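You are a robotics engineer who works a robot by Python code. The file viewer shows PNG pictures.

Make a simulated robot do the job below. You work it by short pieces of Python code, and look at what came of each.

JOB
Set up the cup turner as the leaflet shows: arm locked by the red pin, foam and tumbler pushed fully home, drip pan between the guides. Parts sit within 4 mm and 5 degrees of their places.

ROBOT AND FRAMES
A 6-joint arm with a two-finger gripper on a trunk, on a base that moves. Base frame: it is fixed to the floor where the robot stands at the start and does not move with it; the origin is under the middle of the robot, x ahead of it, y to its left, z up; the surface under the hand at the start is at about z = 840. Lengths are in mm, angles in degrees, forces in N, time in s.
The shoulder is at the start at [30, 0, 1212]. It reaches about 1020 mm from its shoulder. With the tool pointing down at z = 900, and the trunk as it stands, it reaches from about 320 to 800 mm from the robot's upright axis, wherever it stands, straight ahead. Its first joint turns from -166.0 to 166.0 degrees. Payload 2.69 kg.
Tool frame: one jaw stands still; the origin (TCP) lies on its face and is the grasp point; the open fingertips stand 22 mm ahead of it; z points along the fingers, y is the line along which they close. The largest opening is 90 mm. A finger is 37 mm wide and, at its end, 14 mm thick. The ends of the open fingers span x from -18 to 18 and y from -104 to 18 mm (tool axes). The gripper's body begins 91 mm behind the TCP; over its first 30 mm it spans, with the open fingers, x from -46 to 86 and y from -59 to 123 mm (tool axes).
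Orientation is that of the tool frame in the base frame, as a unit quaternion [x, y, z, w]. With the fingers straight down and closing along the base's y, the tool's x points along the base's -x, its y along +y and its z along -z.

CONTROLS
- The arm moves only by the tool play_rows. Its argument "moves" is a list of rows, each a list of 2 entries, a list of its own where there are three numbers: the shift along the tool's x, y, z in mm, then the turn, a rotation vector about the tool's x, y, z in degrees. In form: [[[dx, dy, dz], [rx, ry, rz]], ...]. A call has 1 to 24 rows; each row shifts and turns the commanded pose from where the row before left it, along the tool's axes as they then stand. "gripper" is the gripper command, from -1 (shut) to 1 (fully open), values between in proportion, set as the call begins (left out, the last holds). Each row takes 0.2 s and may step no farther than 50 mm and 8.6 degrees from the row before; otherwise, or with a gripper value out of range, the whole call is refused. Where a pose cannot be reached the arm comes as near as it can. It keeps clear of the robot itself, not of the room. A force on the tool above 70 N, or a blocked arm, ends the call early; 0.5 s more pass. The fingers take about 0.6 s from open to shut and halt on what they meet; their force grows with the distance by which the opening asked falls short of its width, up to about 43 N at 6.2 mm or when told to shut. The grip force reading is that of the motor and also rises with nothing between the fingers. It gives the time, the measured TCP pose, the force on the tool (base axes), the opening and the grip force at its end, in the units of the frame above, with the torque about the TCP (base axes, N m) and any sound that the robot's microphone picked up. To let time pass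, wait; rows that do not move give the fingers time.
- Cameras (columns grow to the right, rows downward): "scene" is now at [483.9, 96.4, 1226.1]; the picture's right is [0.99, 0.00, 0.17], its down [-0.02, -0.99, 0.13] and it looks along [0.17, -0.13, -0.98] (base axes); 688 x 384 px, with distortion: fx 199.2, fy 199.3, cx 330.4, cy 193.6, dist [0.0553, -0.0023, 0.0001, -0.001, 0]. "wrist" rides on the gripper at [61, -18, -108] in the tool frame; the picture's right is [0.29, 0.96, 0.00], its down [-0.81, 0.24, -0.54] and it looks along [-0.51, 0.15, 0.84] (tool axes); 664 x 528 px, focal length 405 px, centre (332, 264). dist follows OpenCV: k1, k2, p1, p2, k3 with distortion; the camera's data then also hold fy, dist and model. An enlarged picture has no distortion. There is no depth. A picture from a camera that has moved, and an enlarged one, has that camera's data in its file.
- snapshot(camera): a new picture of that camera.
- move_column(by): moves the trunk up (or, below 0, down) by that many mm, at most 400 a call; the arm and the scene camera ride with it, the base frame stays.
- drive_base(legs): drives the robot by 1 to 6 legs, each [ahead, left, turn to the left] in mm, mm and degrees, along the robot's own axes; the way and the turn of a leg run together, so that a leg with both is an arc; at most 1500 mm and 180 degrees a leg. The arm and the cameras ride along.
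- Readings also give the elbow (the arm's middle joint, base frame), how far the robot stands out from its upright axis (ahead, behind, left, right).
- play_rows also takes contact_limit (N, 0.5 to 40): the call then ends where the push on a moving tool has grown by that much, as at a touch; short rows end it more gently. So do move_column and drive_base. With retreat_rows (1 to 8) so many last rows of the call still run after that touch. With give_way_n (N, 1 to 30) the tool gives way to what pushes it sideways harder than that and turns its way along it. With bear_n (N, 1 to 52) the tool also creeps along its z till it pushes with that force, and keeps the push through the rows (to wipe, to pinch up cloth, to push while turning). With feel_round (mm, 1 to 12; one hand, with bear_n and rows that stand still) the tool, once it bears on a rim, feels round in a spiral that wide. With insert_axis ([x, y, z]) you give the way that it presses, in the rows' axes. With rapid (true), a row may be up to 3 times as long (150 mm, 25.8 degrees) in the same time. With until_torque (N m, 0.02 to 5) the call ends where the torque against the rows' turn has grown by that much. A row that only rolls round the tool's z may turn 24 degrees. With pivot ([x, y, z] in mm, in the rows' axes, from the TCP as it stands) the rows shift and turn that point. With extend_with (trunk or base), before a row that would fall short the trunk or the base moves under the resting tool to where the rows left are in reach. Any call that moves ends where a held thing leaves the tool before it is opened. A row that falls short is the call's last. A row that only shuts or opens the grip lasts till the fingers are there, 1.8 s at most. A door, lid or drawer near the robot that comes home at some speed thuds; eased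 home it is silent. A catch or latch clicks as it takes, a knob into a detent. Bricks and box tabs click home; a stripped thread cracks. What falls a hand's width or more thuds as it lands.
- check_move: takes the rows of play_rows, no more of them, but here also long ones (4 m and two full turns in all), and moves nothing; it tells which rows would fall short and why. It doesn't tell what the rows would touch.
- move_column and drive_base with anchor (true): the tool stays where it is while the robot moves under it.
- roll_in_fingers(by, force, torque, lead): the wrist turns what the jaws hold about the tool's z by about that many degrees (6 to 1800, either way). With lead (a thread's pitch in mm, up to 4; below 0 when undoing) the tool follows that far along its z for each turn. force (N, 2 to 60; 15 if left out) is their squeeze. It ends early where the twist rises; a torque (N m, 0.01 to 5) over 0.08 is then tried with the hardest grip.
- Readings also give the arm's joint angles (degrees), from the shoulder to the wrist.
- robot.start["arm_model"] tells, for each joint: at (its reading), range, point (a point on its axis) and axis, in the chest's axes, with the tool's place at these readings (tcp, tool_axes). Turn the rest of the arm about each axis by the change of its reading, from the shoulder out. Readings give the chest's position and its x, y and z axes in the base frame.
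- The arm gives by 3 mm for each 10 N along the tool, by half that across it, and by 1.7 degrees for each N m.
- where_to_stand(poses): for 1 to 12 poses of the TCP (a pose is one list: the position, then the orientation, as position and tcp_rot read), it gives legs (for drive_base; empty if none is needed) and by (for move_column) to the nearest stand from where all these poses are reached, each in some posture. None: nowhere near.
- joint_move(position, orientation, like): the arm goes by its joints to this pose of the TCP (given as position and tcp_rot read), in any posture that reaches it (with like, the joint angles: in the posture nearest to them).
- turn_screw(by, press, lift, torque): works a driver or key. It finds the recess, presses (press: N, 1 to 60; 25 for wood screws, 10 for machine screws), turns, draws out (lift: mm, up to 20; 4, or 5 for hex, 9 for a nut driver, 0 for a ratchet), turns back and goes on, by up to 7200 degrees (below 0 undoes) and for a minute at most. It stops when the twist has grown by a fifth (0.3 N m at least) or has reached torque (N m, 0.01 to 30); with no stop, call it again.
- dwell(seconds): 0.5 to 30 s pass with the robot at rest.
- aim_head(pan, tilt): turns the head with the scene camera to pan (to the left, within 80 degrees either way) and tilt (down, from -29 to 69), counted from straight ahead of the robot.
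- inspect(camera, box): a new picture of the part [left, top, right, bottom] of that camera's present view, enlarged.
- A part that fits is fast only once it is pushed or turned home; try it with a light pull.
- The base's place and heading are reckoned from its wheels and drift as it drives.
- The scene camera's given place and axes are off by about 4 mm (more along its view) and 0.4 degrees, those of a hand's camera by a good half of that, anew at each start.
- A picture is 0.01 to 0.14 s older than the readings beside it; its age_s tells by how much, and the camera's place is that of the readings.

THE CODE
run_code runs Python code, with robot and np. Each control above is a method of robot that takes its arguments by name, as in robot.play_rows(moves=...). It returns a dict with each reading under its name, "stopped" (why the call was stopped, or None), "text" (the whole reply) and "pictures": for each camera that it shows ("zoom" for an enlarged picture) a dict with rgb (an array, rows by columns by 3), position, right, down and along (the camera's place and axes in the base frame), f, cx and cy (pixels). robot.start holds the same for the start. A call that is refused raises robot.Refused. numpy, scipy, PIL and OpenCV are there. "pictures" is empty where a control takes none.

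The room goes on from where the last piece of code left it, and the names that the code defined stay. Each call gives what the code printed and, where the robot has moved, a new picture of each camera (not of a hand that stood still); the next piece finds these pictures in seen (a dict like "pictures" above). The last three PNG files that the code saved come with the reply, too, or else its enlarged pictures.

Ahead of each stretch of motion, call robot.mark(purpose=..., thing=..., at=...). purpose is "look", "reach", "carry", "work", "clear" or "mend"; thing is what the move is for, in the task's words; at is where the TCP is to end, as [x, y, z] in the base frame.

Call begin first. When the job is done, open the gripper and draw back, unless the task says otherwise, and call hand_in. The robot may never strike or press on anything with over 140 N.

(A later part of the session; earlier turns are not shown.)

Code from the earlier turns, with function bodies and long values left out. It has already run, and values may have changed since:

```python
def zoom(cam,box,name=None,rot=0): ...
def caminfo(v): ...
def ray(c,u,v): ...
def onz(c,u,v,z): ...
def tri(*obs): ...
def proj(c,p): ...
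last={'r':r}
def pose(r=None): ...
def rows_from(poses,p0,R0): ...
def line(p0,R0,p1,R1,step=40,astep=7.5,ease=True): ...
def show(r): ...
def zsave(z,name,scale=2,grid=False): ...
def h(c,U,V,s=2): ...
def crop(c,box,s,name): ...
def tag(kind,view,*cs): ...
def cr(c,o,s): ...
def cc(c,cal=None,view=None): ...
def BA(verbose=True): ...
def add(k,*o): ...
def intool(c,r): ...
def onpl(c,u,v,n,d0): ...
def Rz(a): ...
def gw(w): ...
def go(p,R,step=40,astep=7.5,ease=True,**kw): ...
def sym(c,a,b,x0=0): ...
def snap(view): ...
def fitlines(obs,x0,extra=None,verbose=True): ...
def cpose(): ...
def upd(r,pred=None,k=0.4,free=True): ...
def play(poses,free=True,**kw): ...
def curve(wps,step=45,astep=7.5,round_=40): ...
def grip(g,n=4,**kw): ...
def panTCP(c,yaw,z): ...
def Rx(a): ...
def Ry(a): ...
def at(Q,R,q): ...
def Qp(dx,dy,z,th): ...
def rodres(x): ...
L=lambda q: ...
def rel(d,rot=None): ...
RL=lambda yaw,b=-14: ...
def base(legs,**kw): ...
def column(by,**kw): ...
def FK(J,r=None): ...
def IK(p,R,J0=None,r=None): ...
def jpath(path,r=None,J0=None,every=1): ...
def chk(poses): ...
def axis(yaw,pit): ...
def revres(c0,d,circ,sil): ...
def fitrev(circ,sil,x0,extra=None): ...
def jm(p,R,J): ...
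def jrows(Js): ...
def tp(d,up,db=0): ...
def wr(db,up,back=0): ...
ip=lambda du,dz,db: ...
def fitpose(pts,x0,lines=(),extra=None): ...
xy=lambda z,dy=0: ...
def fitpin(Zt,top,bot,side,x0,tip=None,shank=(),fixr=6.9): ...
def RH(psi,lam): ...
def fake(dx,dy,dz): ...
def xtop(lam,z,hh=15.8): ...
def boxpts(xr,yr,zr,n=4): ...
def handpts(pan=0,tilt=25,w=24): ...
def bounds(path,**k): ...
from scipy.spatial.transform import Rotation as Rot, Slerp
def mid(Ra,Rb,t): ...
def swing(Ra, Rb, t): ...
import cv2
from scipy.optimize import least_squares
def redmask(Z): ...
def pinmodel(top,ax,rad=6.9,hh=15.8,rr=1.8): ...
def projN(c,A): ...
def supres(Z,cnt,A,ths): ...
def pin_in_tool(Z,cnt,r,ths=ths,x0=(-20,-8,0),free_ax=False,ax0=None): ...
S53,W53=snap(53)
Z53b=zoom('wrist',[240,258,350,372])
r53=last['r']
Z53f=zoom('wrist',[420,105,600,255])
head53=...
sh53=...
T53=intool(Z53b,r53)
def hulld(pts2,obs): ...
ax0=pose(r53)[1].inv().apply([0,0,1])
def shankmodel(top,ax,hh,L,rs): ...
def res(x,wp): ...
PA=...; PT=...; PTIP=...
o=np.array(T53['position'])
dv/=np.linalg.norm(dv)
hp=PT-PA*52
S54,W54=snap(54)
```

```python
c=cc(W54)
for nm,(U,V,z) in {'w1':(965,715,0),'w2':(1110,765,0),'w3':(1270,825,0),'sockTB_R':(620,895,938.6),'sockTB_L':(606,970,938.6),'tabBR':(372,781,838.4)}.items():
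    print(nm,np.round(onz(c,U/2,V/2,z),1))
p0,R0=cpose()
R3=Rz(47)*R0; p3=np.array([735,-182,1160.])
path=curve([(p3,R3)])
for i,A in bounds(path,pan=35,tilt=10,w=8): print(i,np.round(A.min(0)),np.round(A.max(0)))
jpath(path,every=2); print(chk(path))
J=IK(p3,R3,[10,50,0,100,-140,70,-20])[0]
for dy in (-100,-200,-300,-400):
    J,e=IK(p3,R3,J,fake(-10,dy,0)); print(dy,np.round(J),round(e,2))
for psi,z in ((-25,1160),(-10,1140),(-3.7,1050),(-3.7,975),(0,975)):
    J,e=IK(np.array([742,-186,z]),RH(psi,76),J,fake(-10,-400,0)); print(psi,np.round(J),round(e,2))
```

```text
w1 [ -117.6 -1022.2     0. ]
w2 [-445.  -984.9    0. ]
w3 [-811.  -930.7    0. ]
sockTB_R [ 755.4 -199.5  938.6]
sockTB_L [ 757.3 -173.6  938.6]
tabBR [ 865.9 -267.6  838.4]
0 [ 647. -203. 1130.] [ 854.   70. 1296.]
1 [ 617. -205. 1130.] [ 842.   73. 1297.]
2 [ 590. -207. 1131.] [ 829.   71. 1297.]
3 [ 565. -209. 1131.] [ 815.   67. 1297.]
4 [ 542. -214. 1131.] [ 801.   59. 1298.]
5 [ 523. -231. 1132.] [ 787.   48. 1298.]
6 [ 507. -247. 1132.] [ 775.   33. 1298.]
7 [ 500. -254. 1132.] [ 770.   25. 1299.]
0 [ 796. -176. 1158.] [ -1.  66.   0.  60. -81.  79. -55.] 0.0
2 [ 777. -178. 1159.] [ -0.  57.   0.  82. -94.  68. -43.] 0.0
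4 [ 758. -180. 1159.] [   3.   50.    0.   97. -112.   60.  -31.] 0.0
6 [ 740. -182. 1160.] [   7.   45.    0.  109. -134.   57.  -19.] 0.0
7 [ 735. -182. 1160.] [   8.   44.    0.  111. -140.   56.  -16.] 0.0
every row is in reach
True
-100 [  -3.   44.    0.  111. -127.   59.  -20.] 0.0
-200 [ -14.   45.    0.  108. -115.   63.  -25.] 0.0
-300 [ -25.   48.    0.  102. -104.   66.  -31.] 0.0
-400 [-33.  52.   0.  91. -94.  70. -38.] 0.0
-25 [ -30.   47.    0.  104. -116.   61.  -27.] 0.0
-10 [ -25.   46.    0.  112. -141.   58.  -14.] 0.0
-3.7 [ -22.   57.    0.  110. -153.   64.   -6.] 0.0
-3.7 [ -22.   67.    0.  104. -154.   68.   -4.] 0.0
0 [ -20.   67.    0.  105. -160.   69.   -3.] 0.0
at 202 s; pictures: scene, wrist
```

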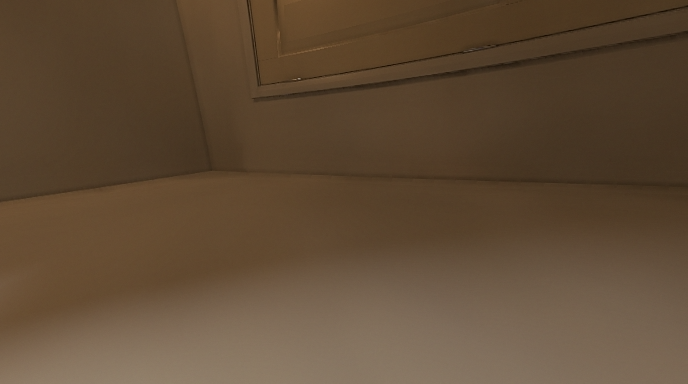

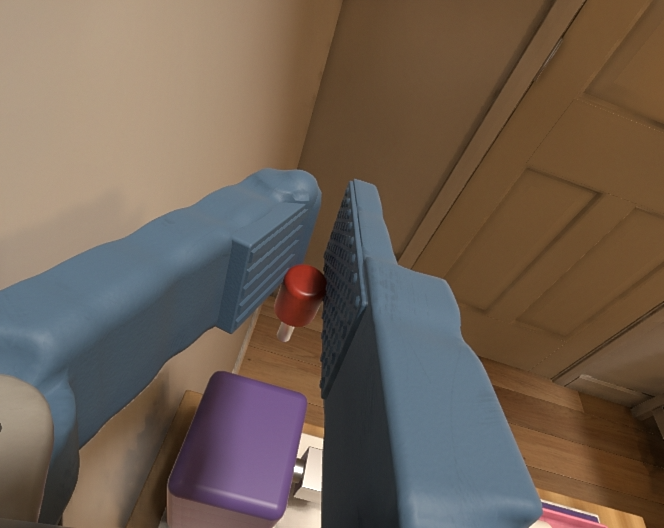

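```python
if chk(path): r=play(path)
r=base([[0,-400,0]],anchor=True)
p0,R0=cpose(); print(p0)
R5=RH(-2,76); p5=np.array([728,-192,1140.])
path=curve([(p5+[2,3,18],mid(R0,R5,0.7)),(p5,R5)])
jpath(path,every=2)
if chk(path): r=play(path)
S55,W55=snap(55); zsave(S55,'a.png'); zsave(W55,'b.png'); print(last['r']['text'])
```

```text
every row is in reach
stop None | t 203.9 pos [736.0, -182.3, 1160.7] q [0.736, -0.282, 0.574, 0.224] F [-1.1, 0.2, -0.6] M [-0.04, 0.01, -0.01] w 7.6 gf 43.0 
   J [8.1, 43.8, 0.0, 111.5, -140.2, 56.3, -16.2] trunk [-347.0, 193.0] base [32.8, 52.1, -1.0]
   >> joints allow a turn about the tool's z of: [190.0, -150.0]
stop None | t 212.3 pos [739.5, -187.4, 1160.5] q [0.734, -0.285, 0.573, 0.227] F [0.0, 0.0, 0.2] M [0.03, -0.03, 0.0] w 7.6 gf 42.4 
   J [-33.5, 51.7, 0.0, 92.0, -93.7, 70.1, -37.7] trunk [-348.0, 192.0] base [31.1, -350.3, -1.2]
[ 739.5 -187.4 1160.5]
0 [ 738. -188. 1160.] [-33.  51.   0.  95. -98.  68. -35.] 0.0
2 [ 734. -188. 1159.] [ -31.   46.    0.  106. -116.   62.  -26.] 0.0
4 [ 730. -190. 1154.] [ -26.   44.    0.  114. -137.   59.  -15.] 0.0
6 [ 728. -192. 1140.] [ -22.   44.    0.  118. -155.   60.   -8.] 0.0
every row is in reach
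stop None | t 214.8 pos [728.2, -193.1, 1140.9] q [0.787, -0.016, 0.616, 0.013] F [0.2, 0.0, 1.0] M [0.0, 0.02, 0.02] w 7.6 gf 42.9 
   J [-22.1, 43.8, 0.0, 118.1, -153.9, 59.7, -8.1] trunk [-348.0, 192.0] base [31.1, -350.3, -1.2]
   >> joints allow a turn about the tool's z of: [180.0, -160.0]
clock: 214.8
position: [728.2, -193.1, 1140.9]
tcp_rot: [0.787, -0.016, 0.616, 0.013]
wrist_force: [0.2, 0.0, 1.0]
moment: [0.0, 0.02, 0.02]
gripper_width: 7.6
grasp_force: 42.9
joint angles: [-22.1, 43.8, 0.0, 118.1, -153.9, 59.7, -8.1]
elbow: [351.2, -237.5, 1544.9]
joints allow a turn about the tool's z of: [180.0, -160.0]
trunk travel left (down, up): [-348.0, 192.0]
robot x, y, heading: [31.1, -350.3, -1.2]
stands out: [719.0, 270.0, 270.0, 270.0]
chest position: [36.0, -347.2, 1278.6]
chest axes: [[0.9997, -0.0235, -0.0032], [0.0235, 0.9997, -0.001], [0.0032, 0.0009, 1.0]]
head pan, tilt: [35.0, 10.0]
at 215 s; pictures: scene, wrist, a.png, b.png
```

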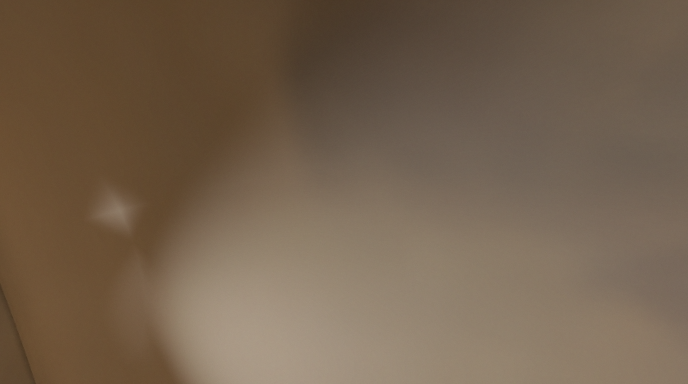

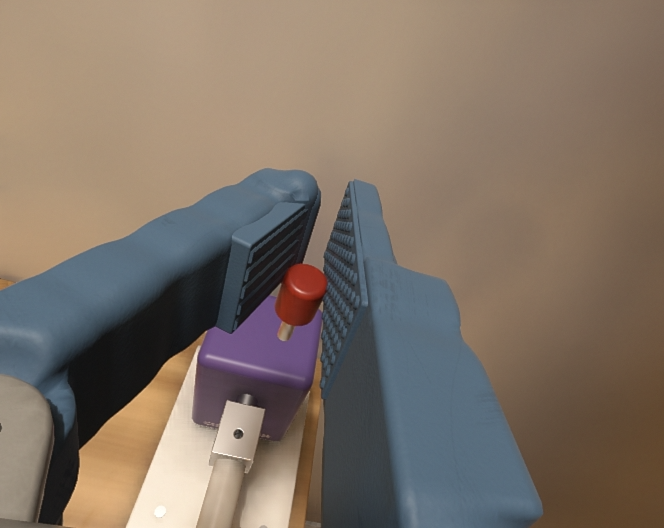

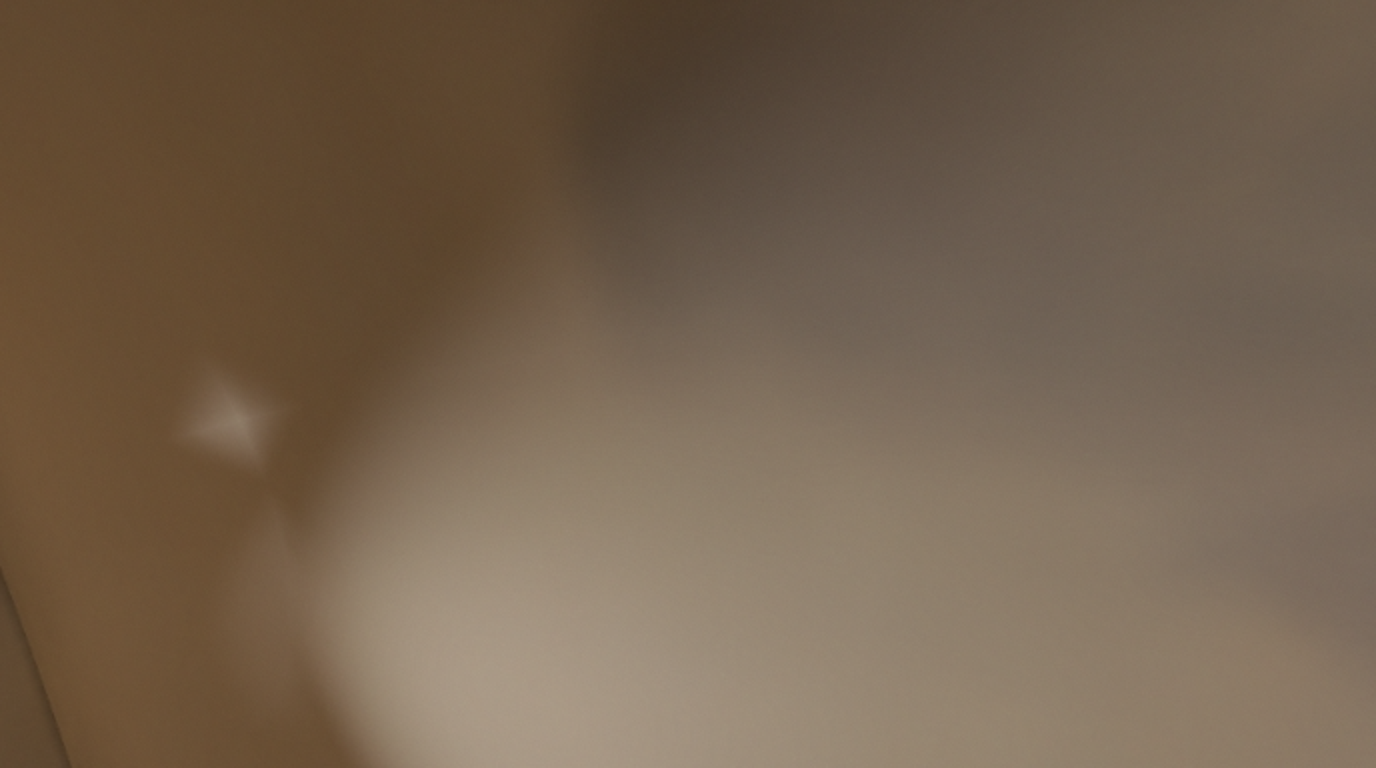

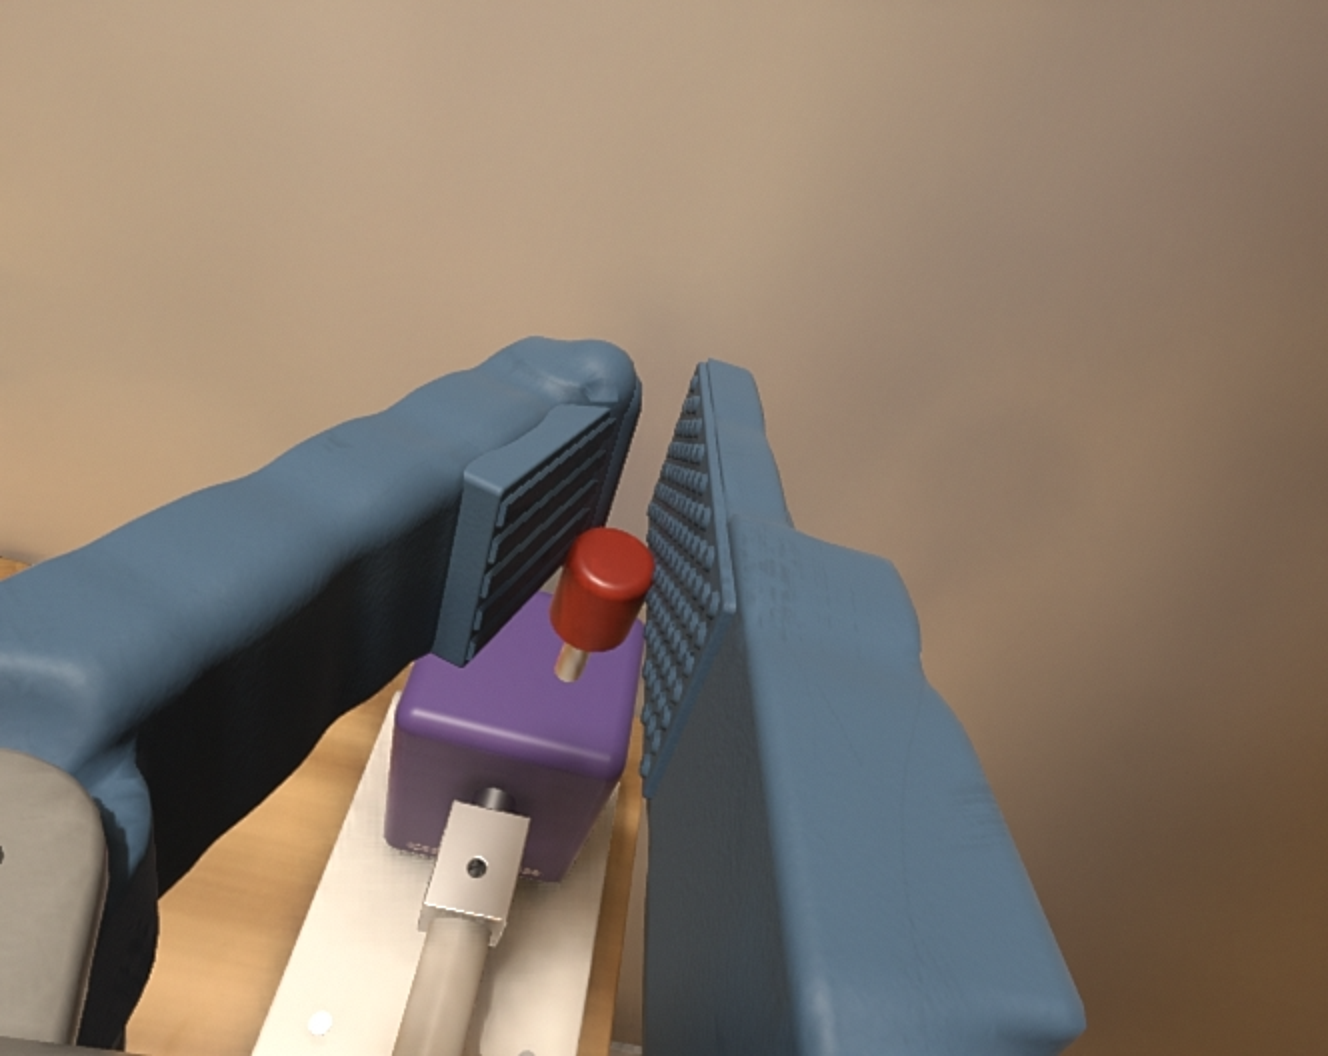

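```python
Z55=zoom('wrist',[183,390,293,478]); tag('w',55,Z55); zsave(Z55,'c.png')
c=cc(W55)
for nm,(U,V,z) in {'hole':(477,867,938.6),'TLB':(454,801,938.6),'TRB':(530,818,938.6),'TLF':(423,904,938.6),'TRF':(504,922,938.6),'scrL':(319,1022,848),'mL':(400,716,967),'mR':(615,768,967)}.items():
    print(nm,np.round(onz(c,U/2,V/2,z),1))
```

```text
6.00 times; it has an f, cx and cy of its own (528, 664, 3)
hole [ 744.9 -187.   938.6]
TLB [ 766.5 -174.9  938.6]
TRB [ 764.4 -202.5  938.6]
TLF [ 731.  -172.1  938.6]
TRF [ 728.6 -199.   938.6]
scrL [ 712.7 -143.4  848. ]
mL [ 780.4 -151.2  967. ]
mR [ 774.3 -226.4  967. ]
at 215 s; pictures: c.png
```

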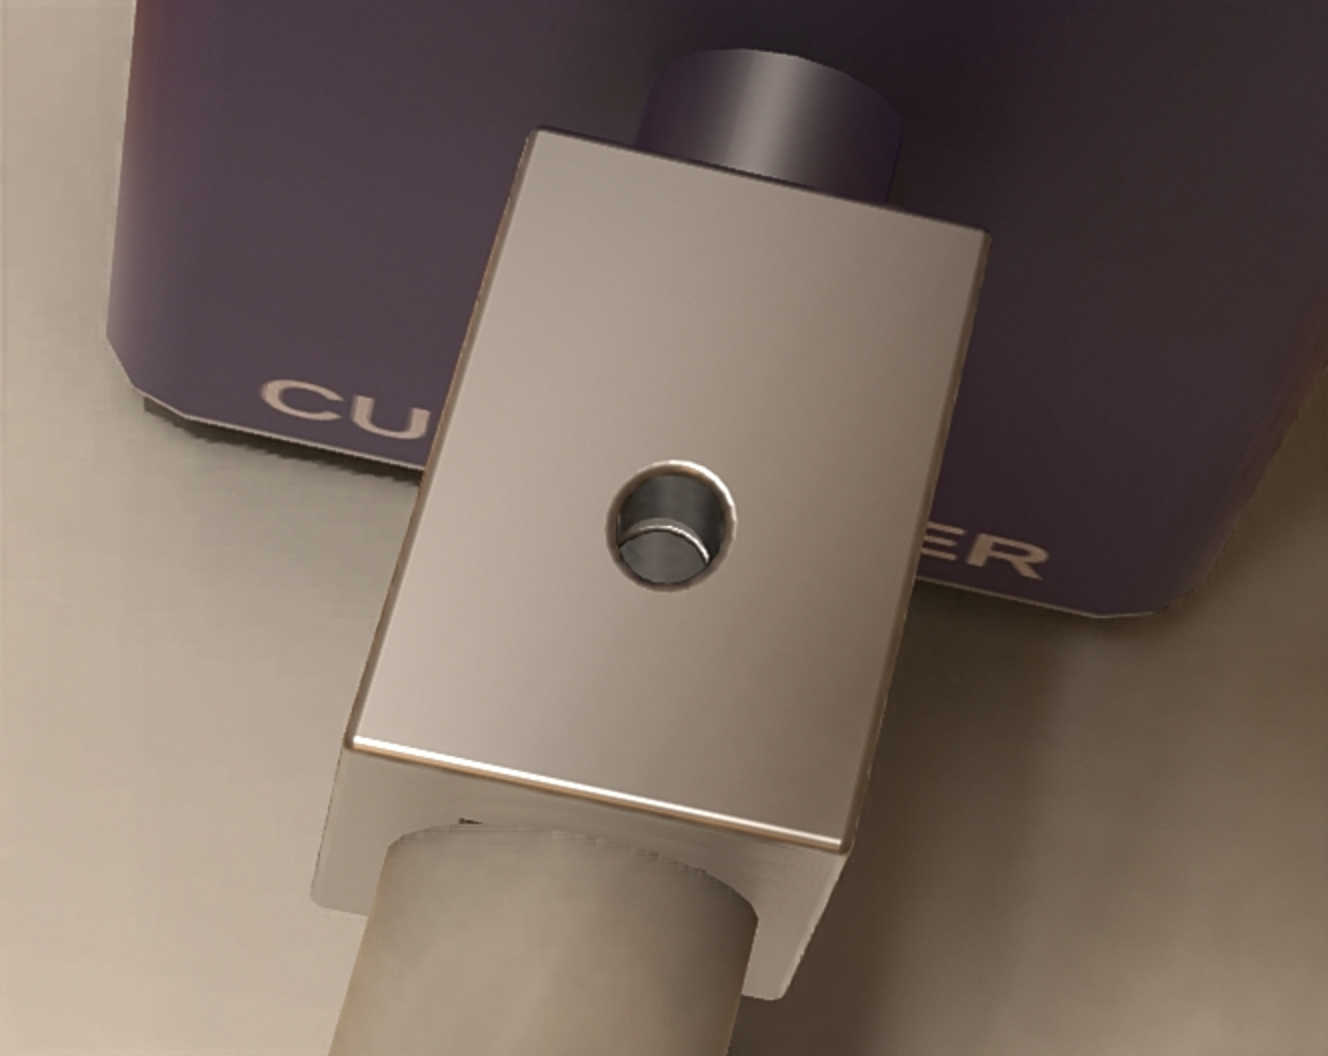

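```python
c=cc(Z55)
pts={nm:onz(c,U/2,V/2,938.6) for nm,(U,V) in {'hole':(671,525),'TLB':(535,125),'TRB':(992,230),'TLF':(345,748),'TRF':(848,853)}.items()}
print({k:np.round(v,1) for k,v in pts.items()})
dd=pts['TLB']+pts['TRB']-pts['TLF']-pts['TRF']; print(np.degrees(np.arctan2(dd[1],dd[0])))
dd=pts['TLB']-pts['TRB']+pts['TLF']-pts['TRF']; print(np.degrees(np.arctan2(dd[1],dd[0]))-90,np.linalg.norm(dd)/2)
hole=pts['hole']
pa=PA.copy(); pa[1]*=0.6; pa/=np.linalg.norm(pa)
Ri=RH(-3,76); v=Ri.apply(pa); Ri=Rot.from_rotvec(np.cross(v,[0,0,1]))*Ri; print(Ri.apply(pa),Ri.apply([0,0,1]))
p6,_=at(hole+[-2,0,16],Ri,PTIP); print(p6)
path=curve([(p6+[-3,0,35],Ri,40),(p6,Ri,18)])
if chk(path): r=play(path)
S56,W56=snap(56); zsave(W56,'b.png')
Z56=zoom('wrist',[205,255,375,390]); tag('w',56,Z56); zsave(Z56,'c.png'); r56=last['r']
```

```text
{'hole': array([ 744.8, -187.1,  938.6]), 'TLB': array([ 766.6, -175. ,  938.6]), 'TRB': array([ 764.3, -202.7,  938.6]), 'TLF': array([ 730.8, -172.1,  938.6]), 'TRF': array([ 728.7, -199.8,  938.6])}
-4.686202631515964
-4.549495233937066 27.825570307784908
[-0. -0.  1.] [ 0.97 -0.05 -0.24]
[ 746.2  -192.96  994.81]
every row is in reach
stop None | t 216.4 pos [745.4, -194.7, 995.7] q [0.788, -0.015, 0.615, 0.022] F [-0.2, 0.9, 0.3] M [0.02, -0.01, 0.0] w 7.6 gf 42.4 
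   J [-21.7, 64.2, 0.0, 106.9, -155.4, 67.9, -4.7] trunk [-348.0, 192.0] base [31.1, -350.3, -1.2]
   >> joints allow a turn about the tool's z of: [170.0, -160.0]
3.91 times; it has an f, cx and cy of its own (528, 664, 3)
at 216 s; pictures: scene, wrist, b.png, c.png
```

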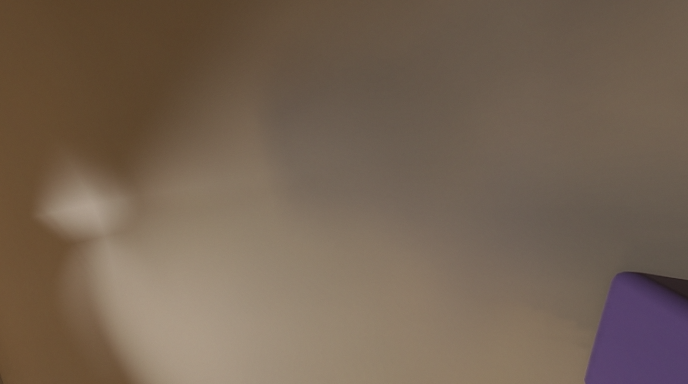

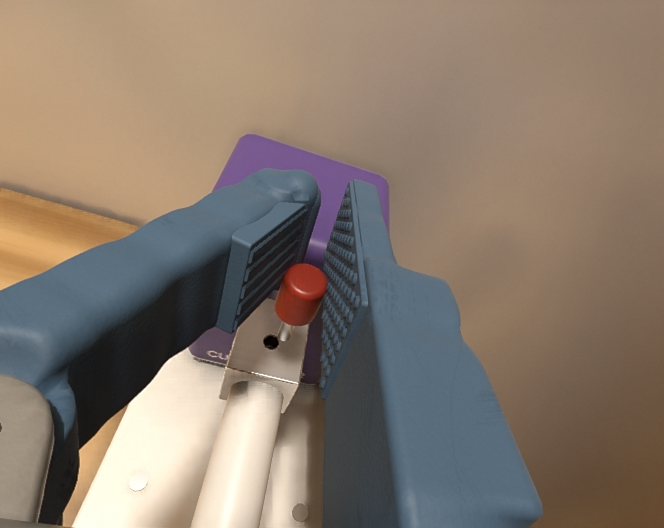

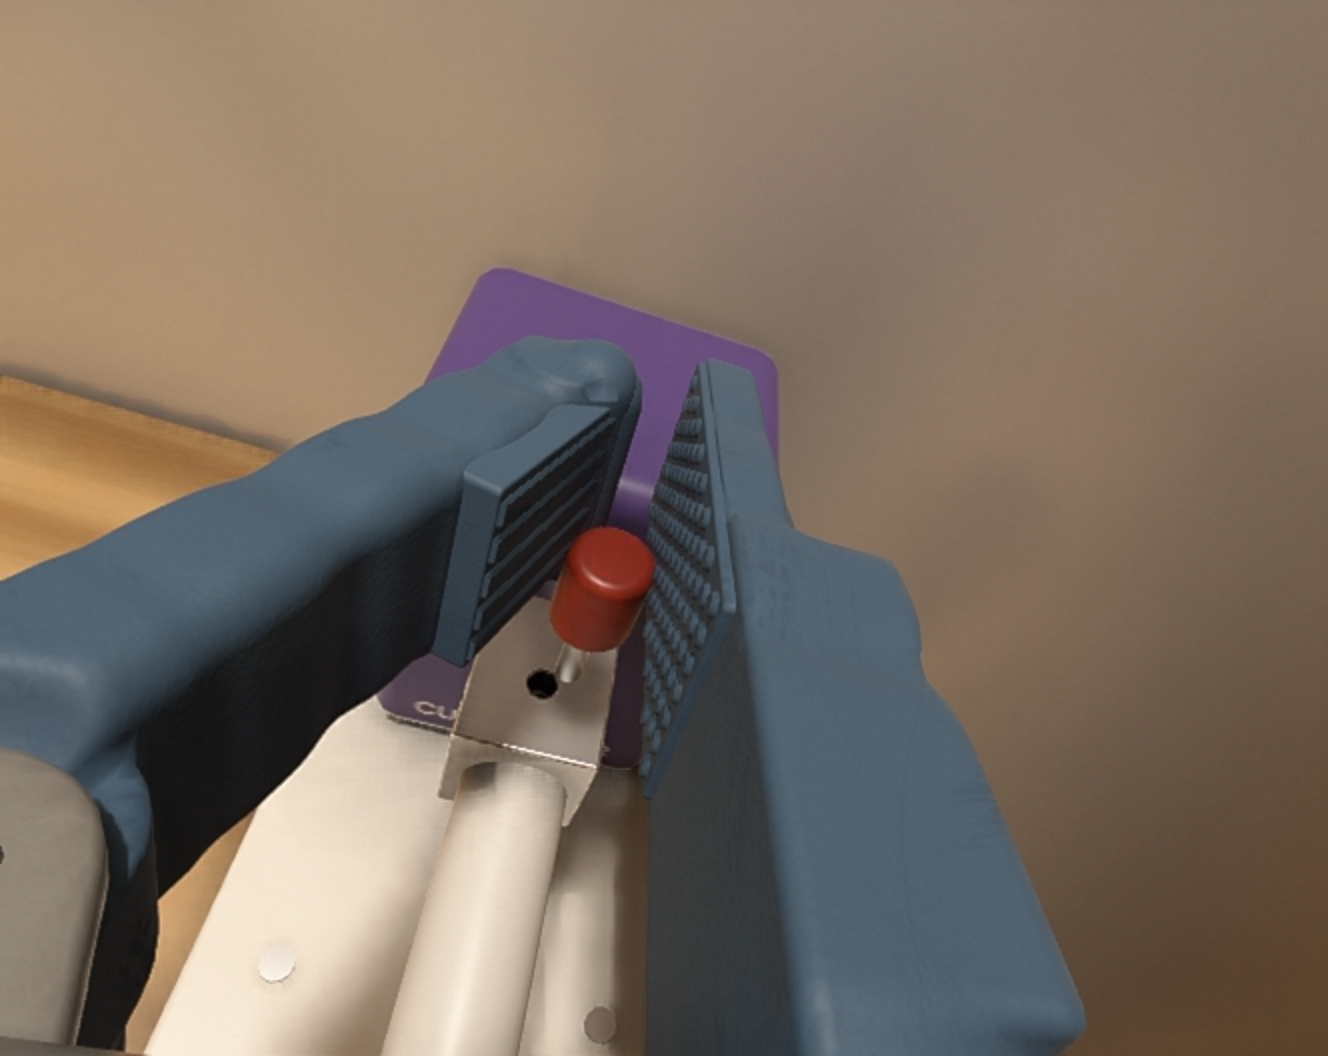

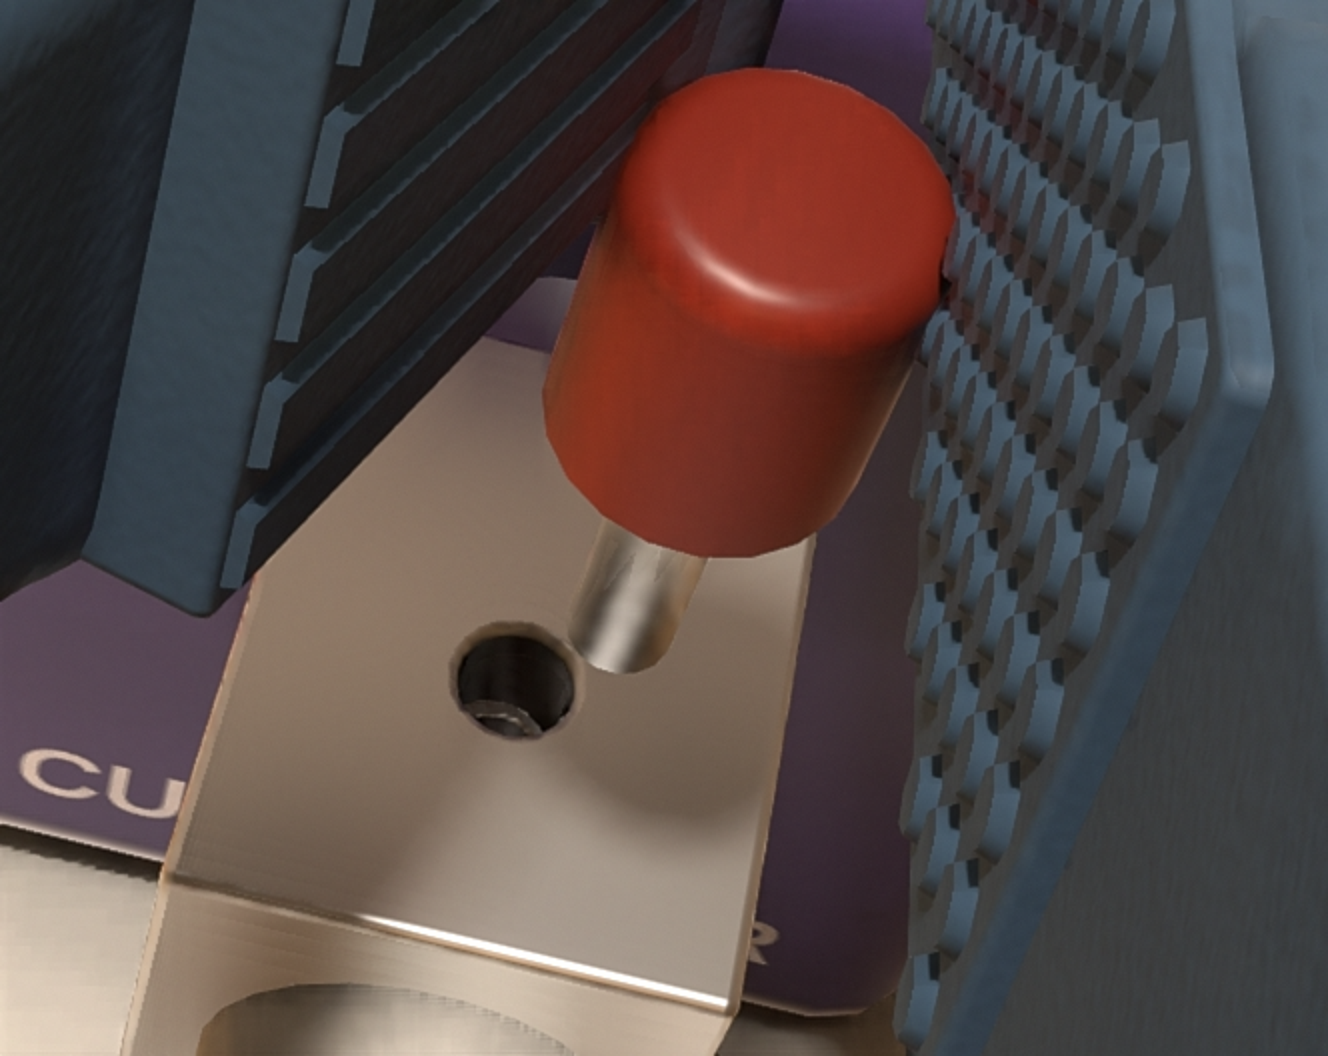

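```python
head56=np.array([(765,68),(725,73),(685,86),(652,112),(625,155),(597,235),(570,310),(545,380),(544,425),(562,470),(598,513),(645,542),(700,557),(750,557),(800,545),(836,518),(875,440),(912,365),(956,210),(945,172),(915,133),(870,97),(815,73)])/2
sh56=np.array([(603,525),(585,572),(569,614),(569,632),(577,650),(592,665),(613,673),(636,673),(657,666),(669,649),(688,607),(706,565)])/2
def fitpin2(Z,r,head,sh,wp=60):
    T=intool(Z,r)
    def res(x):
        ax=ax0+np.array([0,x[3],x[4]]); ax/=np.linalg.norm(ax)
        return np.r_[hulld(projN(T,pinmodel(x[:3],ax,7.0,x[7],2.2)),head),hulld(projN(T,shankmodel(x[:3],ax,x[7],x[5],x[6])),sh),x[3]*wp*.3,x[4]*wp,(x[7]-16.1)*3]
    f=least_squares(res,[-8,-7,-3,0,0,17,2.55,16]); x=f.x; ax=ax0+np.array([0,x[3],x[4]]); ax/=np.linalg.norm(ax)
    print(x.round(3).tolist(),np.std(f.fun),'tip',np.round(x[:3]-ax*(x[7]+x[5]),2)); return x[:3],ax,x[:3]-ax*(x[7]+x[5])
PT,PA,PTIP=fitpin2(Z56,r56,head56,sh56)
c=cc(Z56); pm,Rm=pose(r56)
for z in (937,938.6,940):
    q={nm:onz(c,U/2,V/2,z) for nm,(U,V) in {'hole':(516,680),'TLF':(163,882),'TRF':(738,1013),'L':(252,585),'R':(814,545)}.items()}
    print(z,'w',np.linalg.norm(q['TLF']-q['TRF']).round(2),'hole',q['hole'].round(2),'d',(q['hole']-(pm+Rm.apply(PTIP))).round(2))
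for nm,(a,b) in {'hole':((671,525),(516,680)),'TLF':((345,748),(163,882)),'TRF':((848,853),(738,1013))}.items(): print(nm,tri(h(Z55,*a),h(Z56,*b)))
print(pm,cpose()[0],Rm.apply(PA))
```

```text
[-8.349, -5.275, -3.408, 0.016, 0.015, 16.804, 2.486, 16.501] 0.5255341562870698 tip [-40.71  -5.91   4.43]
937 w 28.61 hole [ 747.48 -186.78  937.  ] d [  7.38   2.39 -18.04]
938.6 w 28.3 hole [ 746.5 -186.6  938.6] d [  6.4    2.57 -16.44]
940 w 28.02 hole [ 745.64 -186.44  940.  ] d [  5.53   2.74 -15.04]
hole (array([ 740.22, -186.93,  943.48]), [0.5, 0.5])
TLF (array([ 726.13, -172.21,  944.28]), [0.4, 0.4])
TRF (array([ 724.62, -199.54,  943.21]), [0.5, 0.5])
[ 745.4 -194.7  995.7] [ 745.88 -193.66  995.17] [ 0.01 -0.    1.  ]
at 216 s; pictures: none, as the robot has not moved
```

```python
r=robot.aim_head(pan=-5,tilt=25); upd(r,cpose())
p0,R0=cpose()
r=play([(p0+[2.5,2.2,-4],R0),(p0+[3.9,3.0,-8],R0)],free=False,contact_limit=3)
S57,W57=snap(57); zsave(S57,'a.png'); r57=last['r']
Z57=zoom('wrist',[205,255,375,390]); tag('w',57,Z57); zsave(Z57,'c.png')
pm,Rm=pose(r57); u,v=proj(cc(S57),pm+Rm.apply(PTIP)); print(u,v)
Y57=zoom('scene',[int(u-90),int(v-50),int(u+70),min(384,int(v+40))]); tag('s',57,Y57); zsave(Y57,'b.png')
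```

```text
stop None | t 218.7 pos [749.1, -191.8, 987.0] q [0.788, -0.015, 0.615, 0.022] F [0.1, -0.2, -0.7] M [0.0, 0.02, 0.03] w 7.6 gf 43.1 
   J [-21.7, 65.4, 0.0, 105.3, -155.3, 67.6, -4.9] trunk [-348.0, 192.0] base [31.1, -350.3, -1.2]
   >> joints allow a turn about the tool's z of: [170.0, -160.0]
3.91 times; it has an f, cx and cy of its own (528, 664, 3)
390.8454377649358 275.8546933064791
4.34 times; it has an f, cx and cy of its own (382, 688, 3)
at 219 s; pictures: scene, wrist, a.png, c.png, b.png
```

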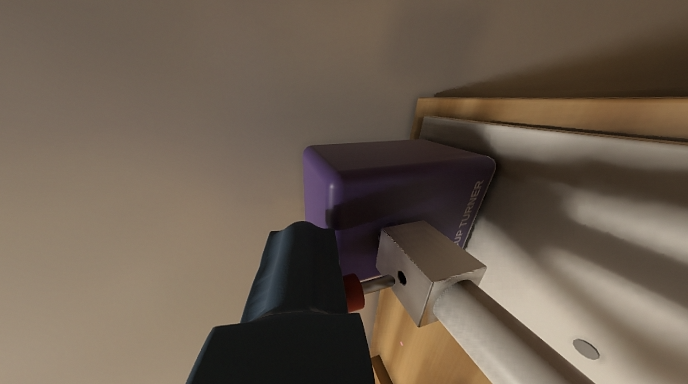

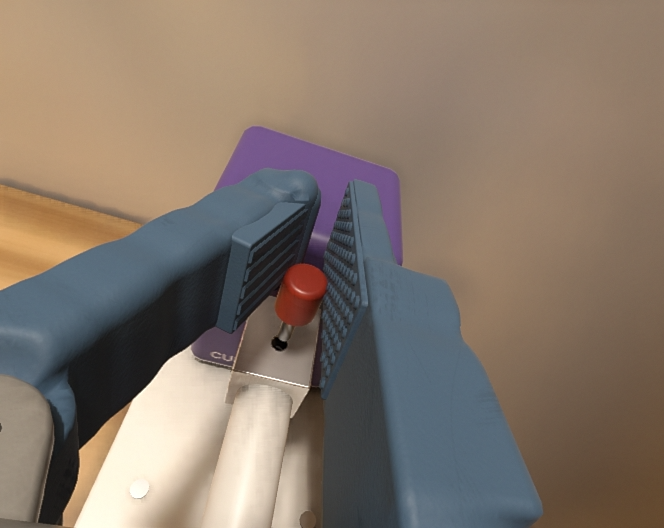

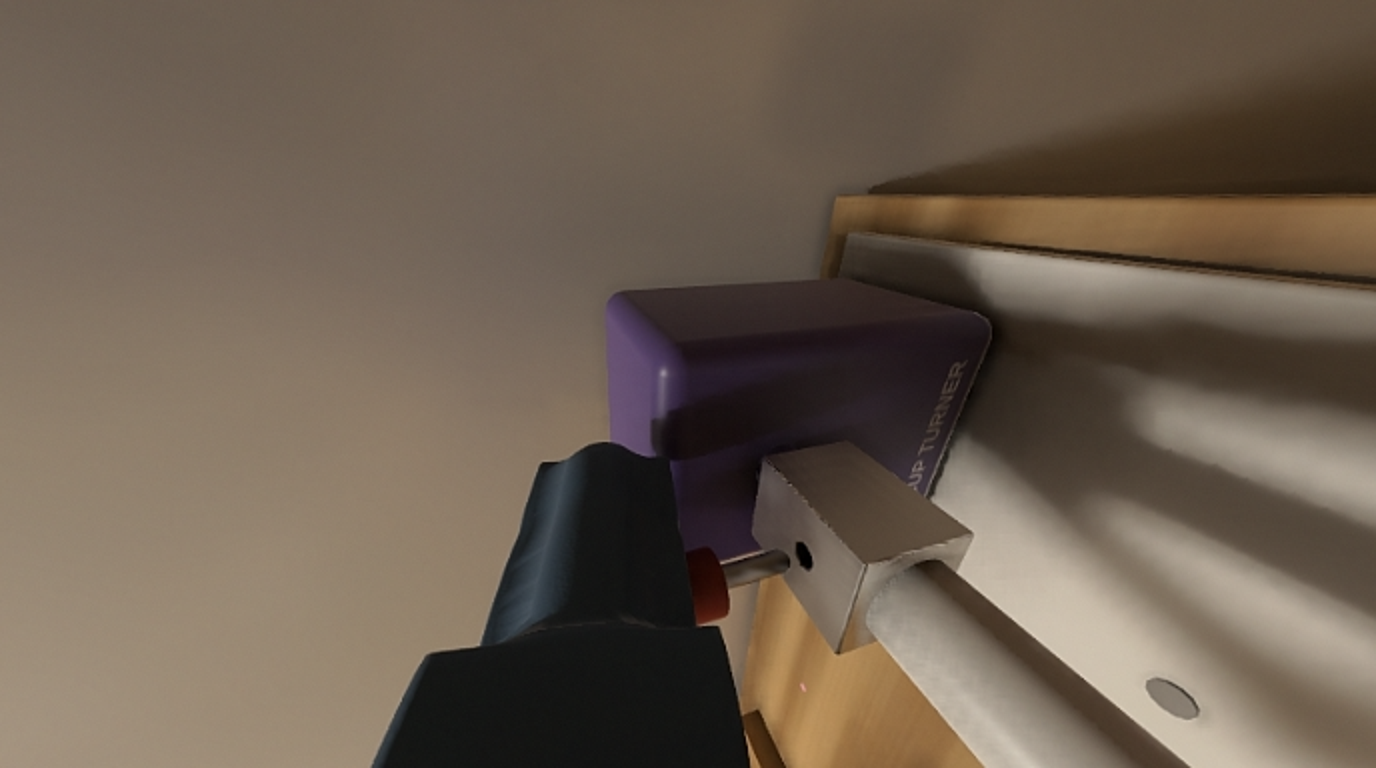

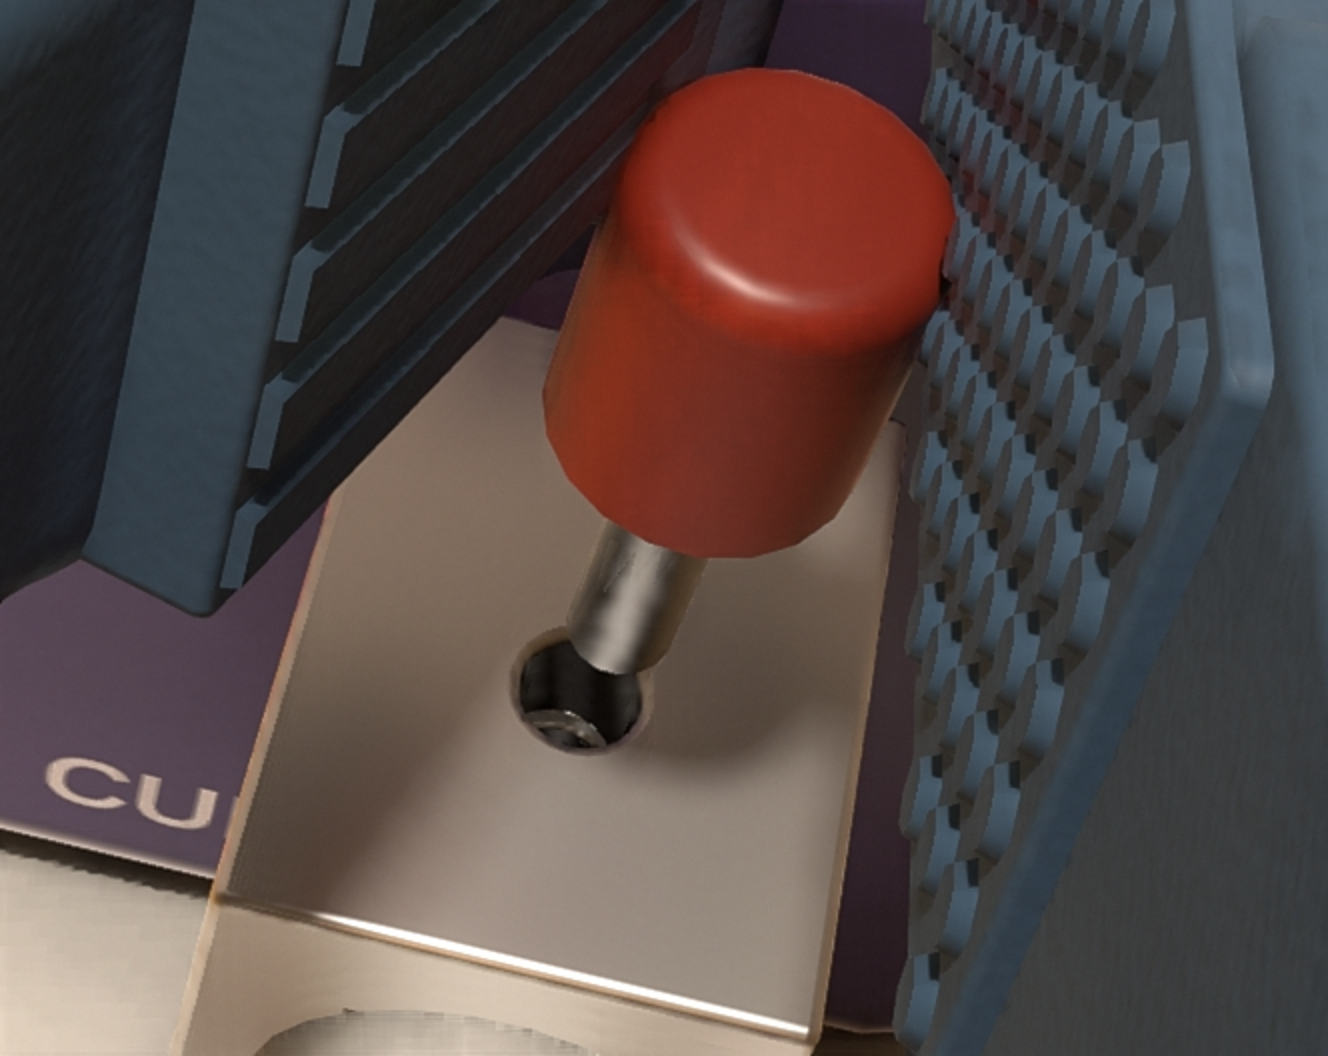

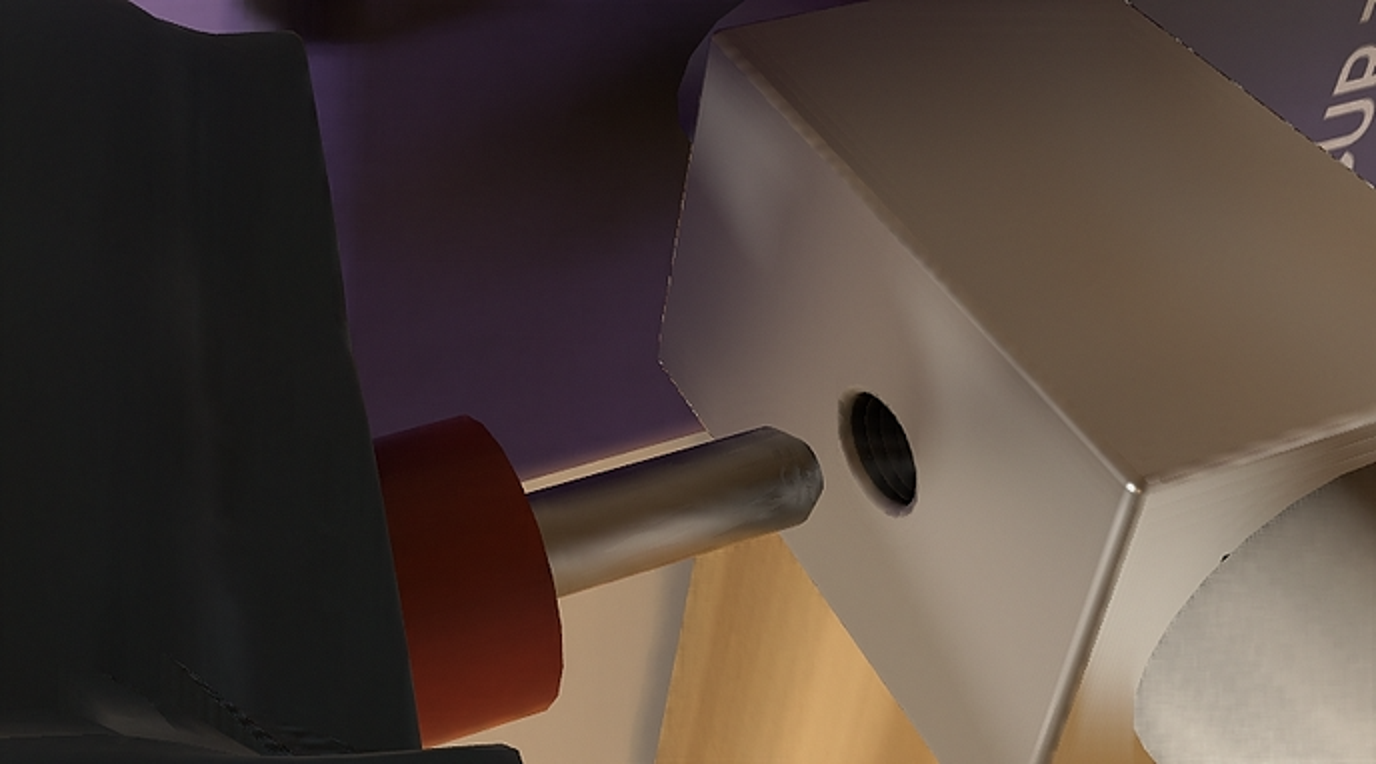

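```python
tp,e1=tri(h(Z57,620,630),h(Y57,783,478)); hl,e2=tri(h(Z57,582,690),h(Y57,878,452))
print(tp,e1,hl,e2,'d',hl-tp)
pm,Rm=pose(r57); print('tip tool',Rm.inv().apply(tp-pm),PTIP)
trf,_=tri(h(Z57,820,1043),h(Y57,1137,489)); trb,_=tri(h(Z57,905,422),h(Y57,713,32)); tlf,_=tri(h(Z57,215,900),h(S57,838,653))
print(trf,trb,tlf,np.linalg.norm(trf-trb),np.linalg.norm(trf-tlf))
cs=cc(S57); n=np.array([np.cos(np.radians(-4.6)),np.sin(np.radians(-4.6)),0])
for nm,(U,V) in {'motor edge':(683,400),'motor top':(655,400)}.items():
    print(nm,onpl(cs,U/2,V/2,n,n@hl+29.6+(5 if 'top' in nm else 0)))
Ts=intool(S57,r57)
for nm,(U,V) in {'tipU':(541,463),'tipL':(669,459),'mid':(607,442),'stepL':(717,628),'stepU':(428,656)}.items():
    print(nm,[onpl(Ts,U/2,V/2,np.array([0,1,0.]),y).round(1) for y in (9,11,14,21)])
# shank direction in the side view
ny=np.cross([0,0,1],n); a=onpl(cc(Y57),545/2,546/2,ny,ny@tp); b=onpl(cc(Y57),783/2,478/2,ny,ny@tp); print(a-b)
```

```text
[ 739.68 -186.11  946.48] [1.9, 1.9] [ 740.12 -185.62  939.74] [2.0, 2.0] d [ 0.44  0.5  -6.74]
tip tool [-41.57  -5.86   0.4 ] [-40.71  -5.91   4.43]
[ 723.89 -198.6   939.59] [ 761.57 -201.26  938.48] [ 725.93 -170.79  939.58] 37.78864541220686 27.888077248577105
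motor edge [ 767.27 -217.32  962.22]
motor top [ 772.39 -215.99  967.81]
tipU [array([16. ,  9. , 23.2]), array([15.2, 11. , 20.4]), array([14.1, 14. , 16.1]), array([11.4, 21. ,  6.2])]
tipL [array([-16.,   9.,  22.]), array([-15.7,  11. ,  19.2]), array([-15.3,  14. ,  15. ]), array([-14.2,  21. ,   5.2])]
mid [array([-0. ,  9. , 31.3]), array([-0.3, 11. , 28.2]), array([-0.6, 14. , 23.5]), array([-1.4, 21. , 12.6])]
stepL [array([-18.9,   9. , -22.1]), array([-18.5,  11. , -23.4]), array([-17.9,  14. , -25.4]), array([-16.5,  21. , -30.1])]
stepU [array([ 23.1,   9. , -21.9]), array([ 22.1,  11. , -23.3]), array([ 20.6,  14. , -25.3]), array([ 17.1,  21. , -29.9])]
[ 0.11 -0.01 13.96]
at 219 s; pictures: none, as the robot has not moved
```

```python
ft,e=tri(h(W57,755,372),h(S57,541,463)); print(ft,e,Rm.inv().apply(ft-pm),'fwd',(ft-hl)@n,'up',ft[2]-hl[2])
Y=zoom('scene',[280,165,420,245]); tag('s',57,Y); zsave(Y,'b.png')
Z=zoom('wrist',[270,200,380,288]); tag('w',57,Z); zsave(Z,'c.png')
```

```text
[ 772.64 -204.19  998.59] [0.1, 0.1] [16.92 11.36 20.65] fwd 33.90133535147221 up 58.85147055712275
4.79 times; it has an f, cx and cy of its own (382, 688, 3)
6.00 times; it has an f, cx and cy of its own (528, 664, 3)
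at 219 s; pictures: b.png, c.png
```

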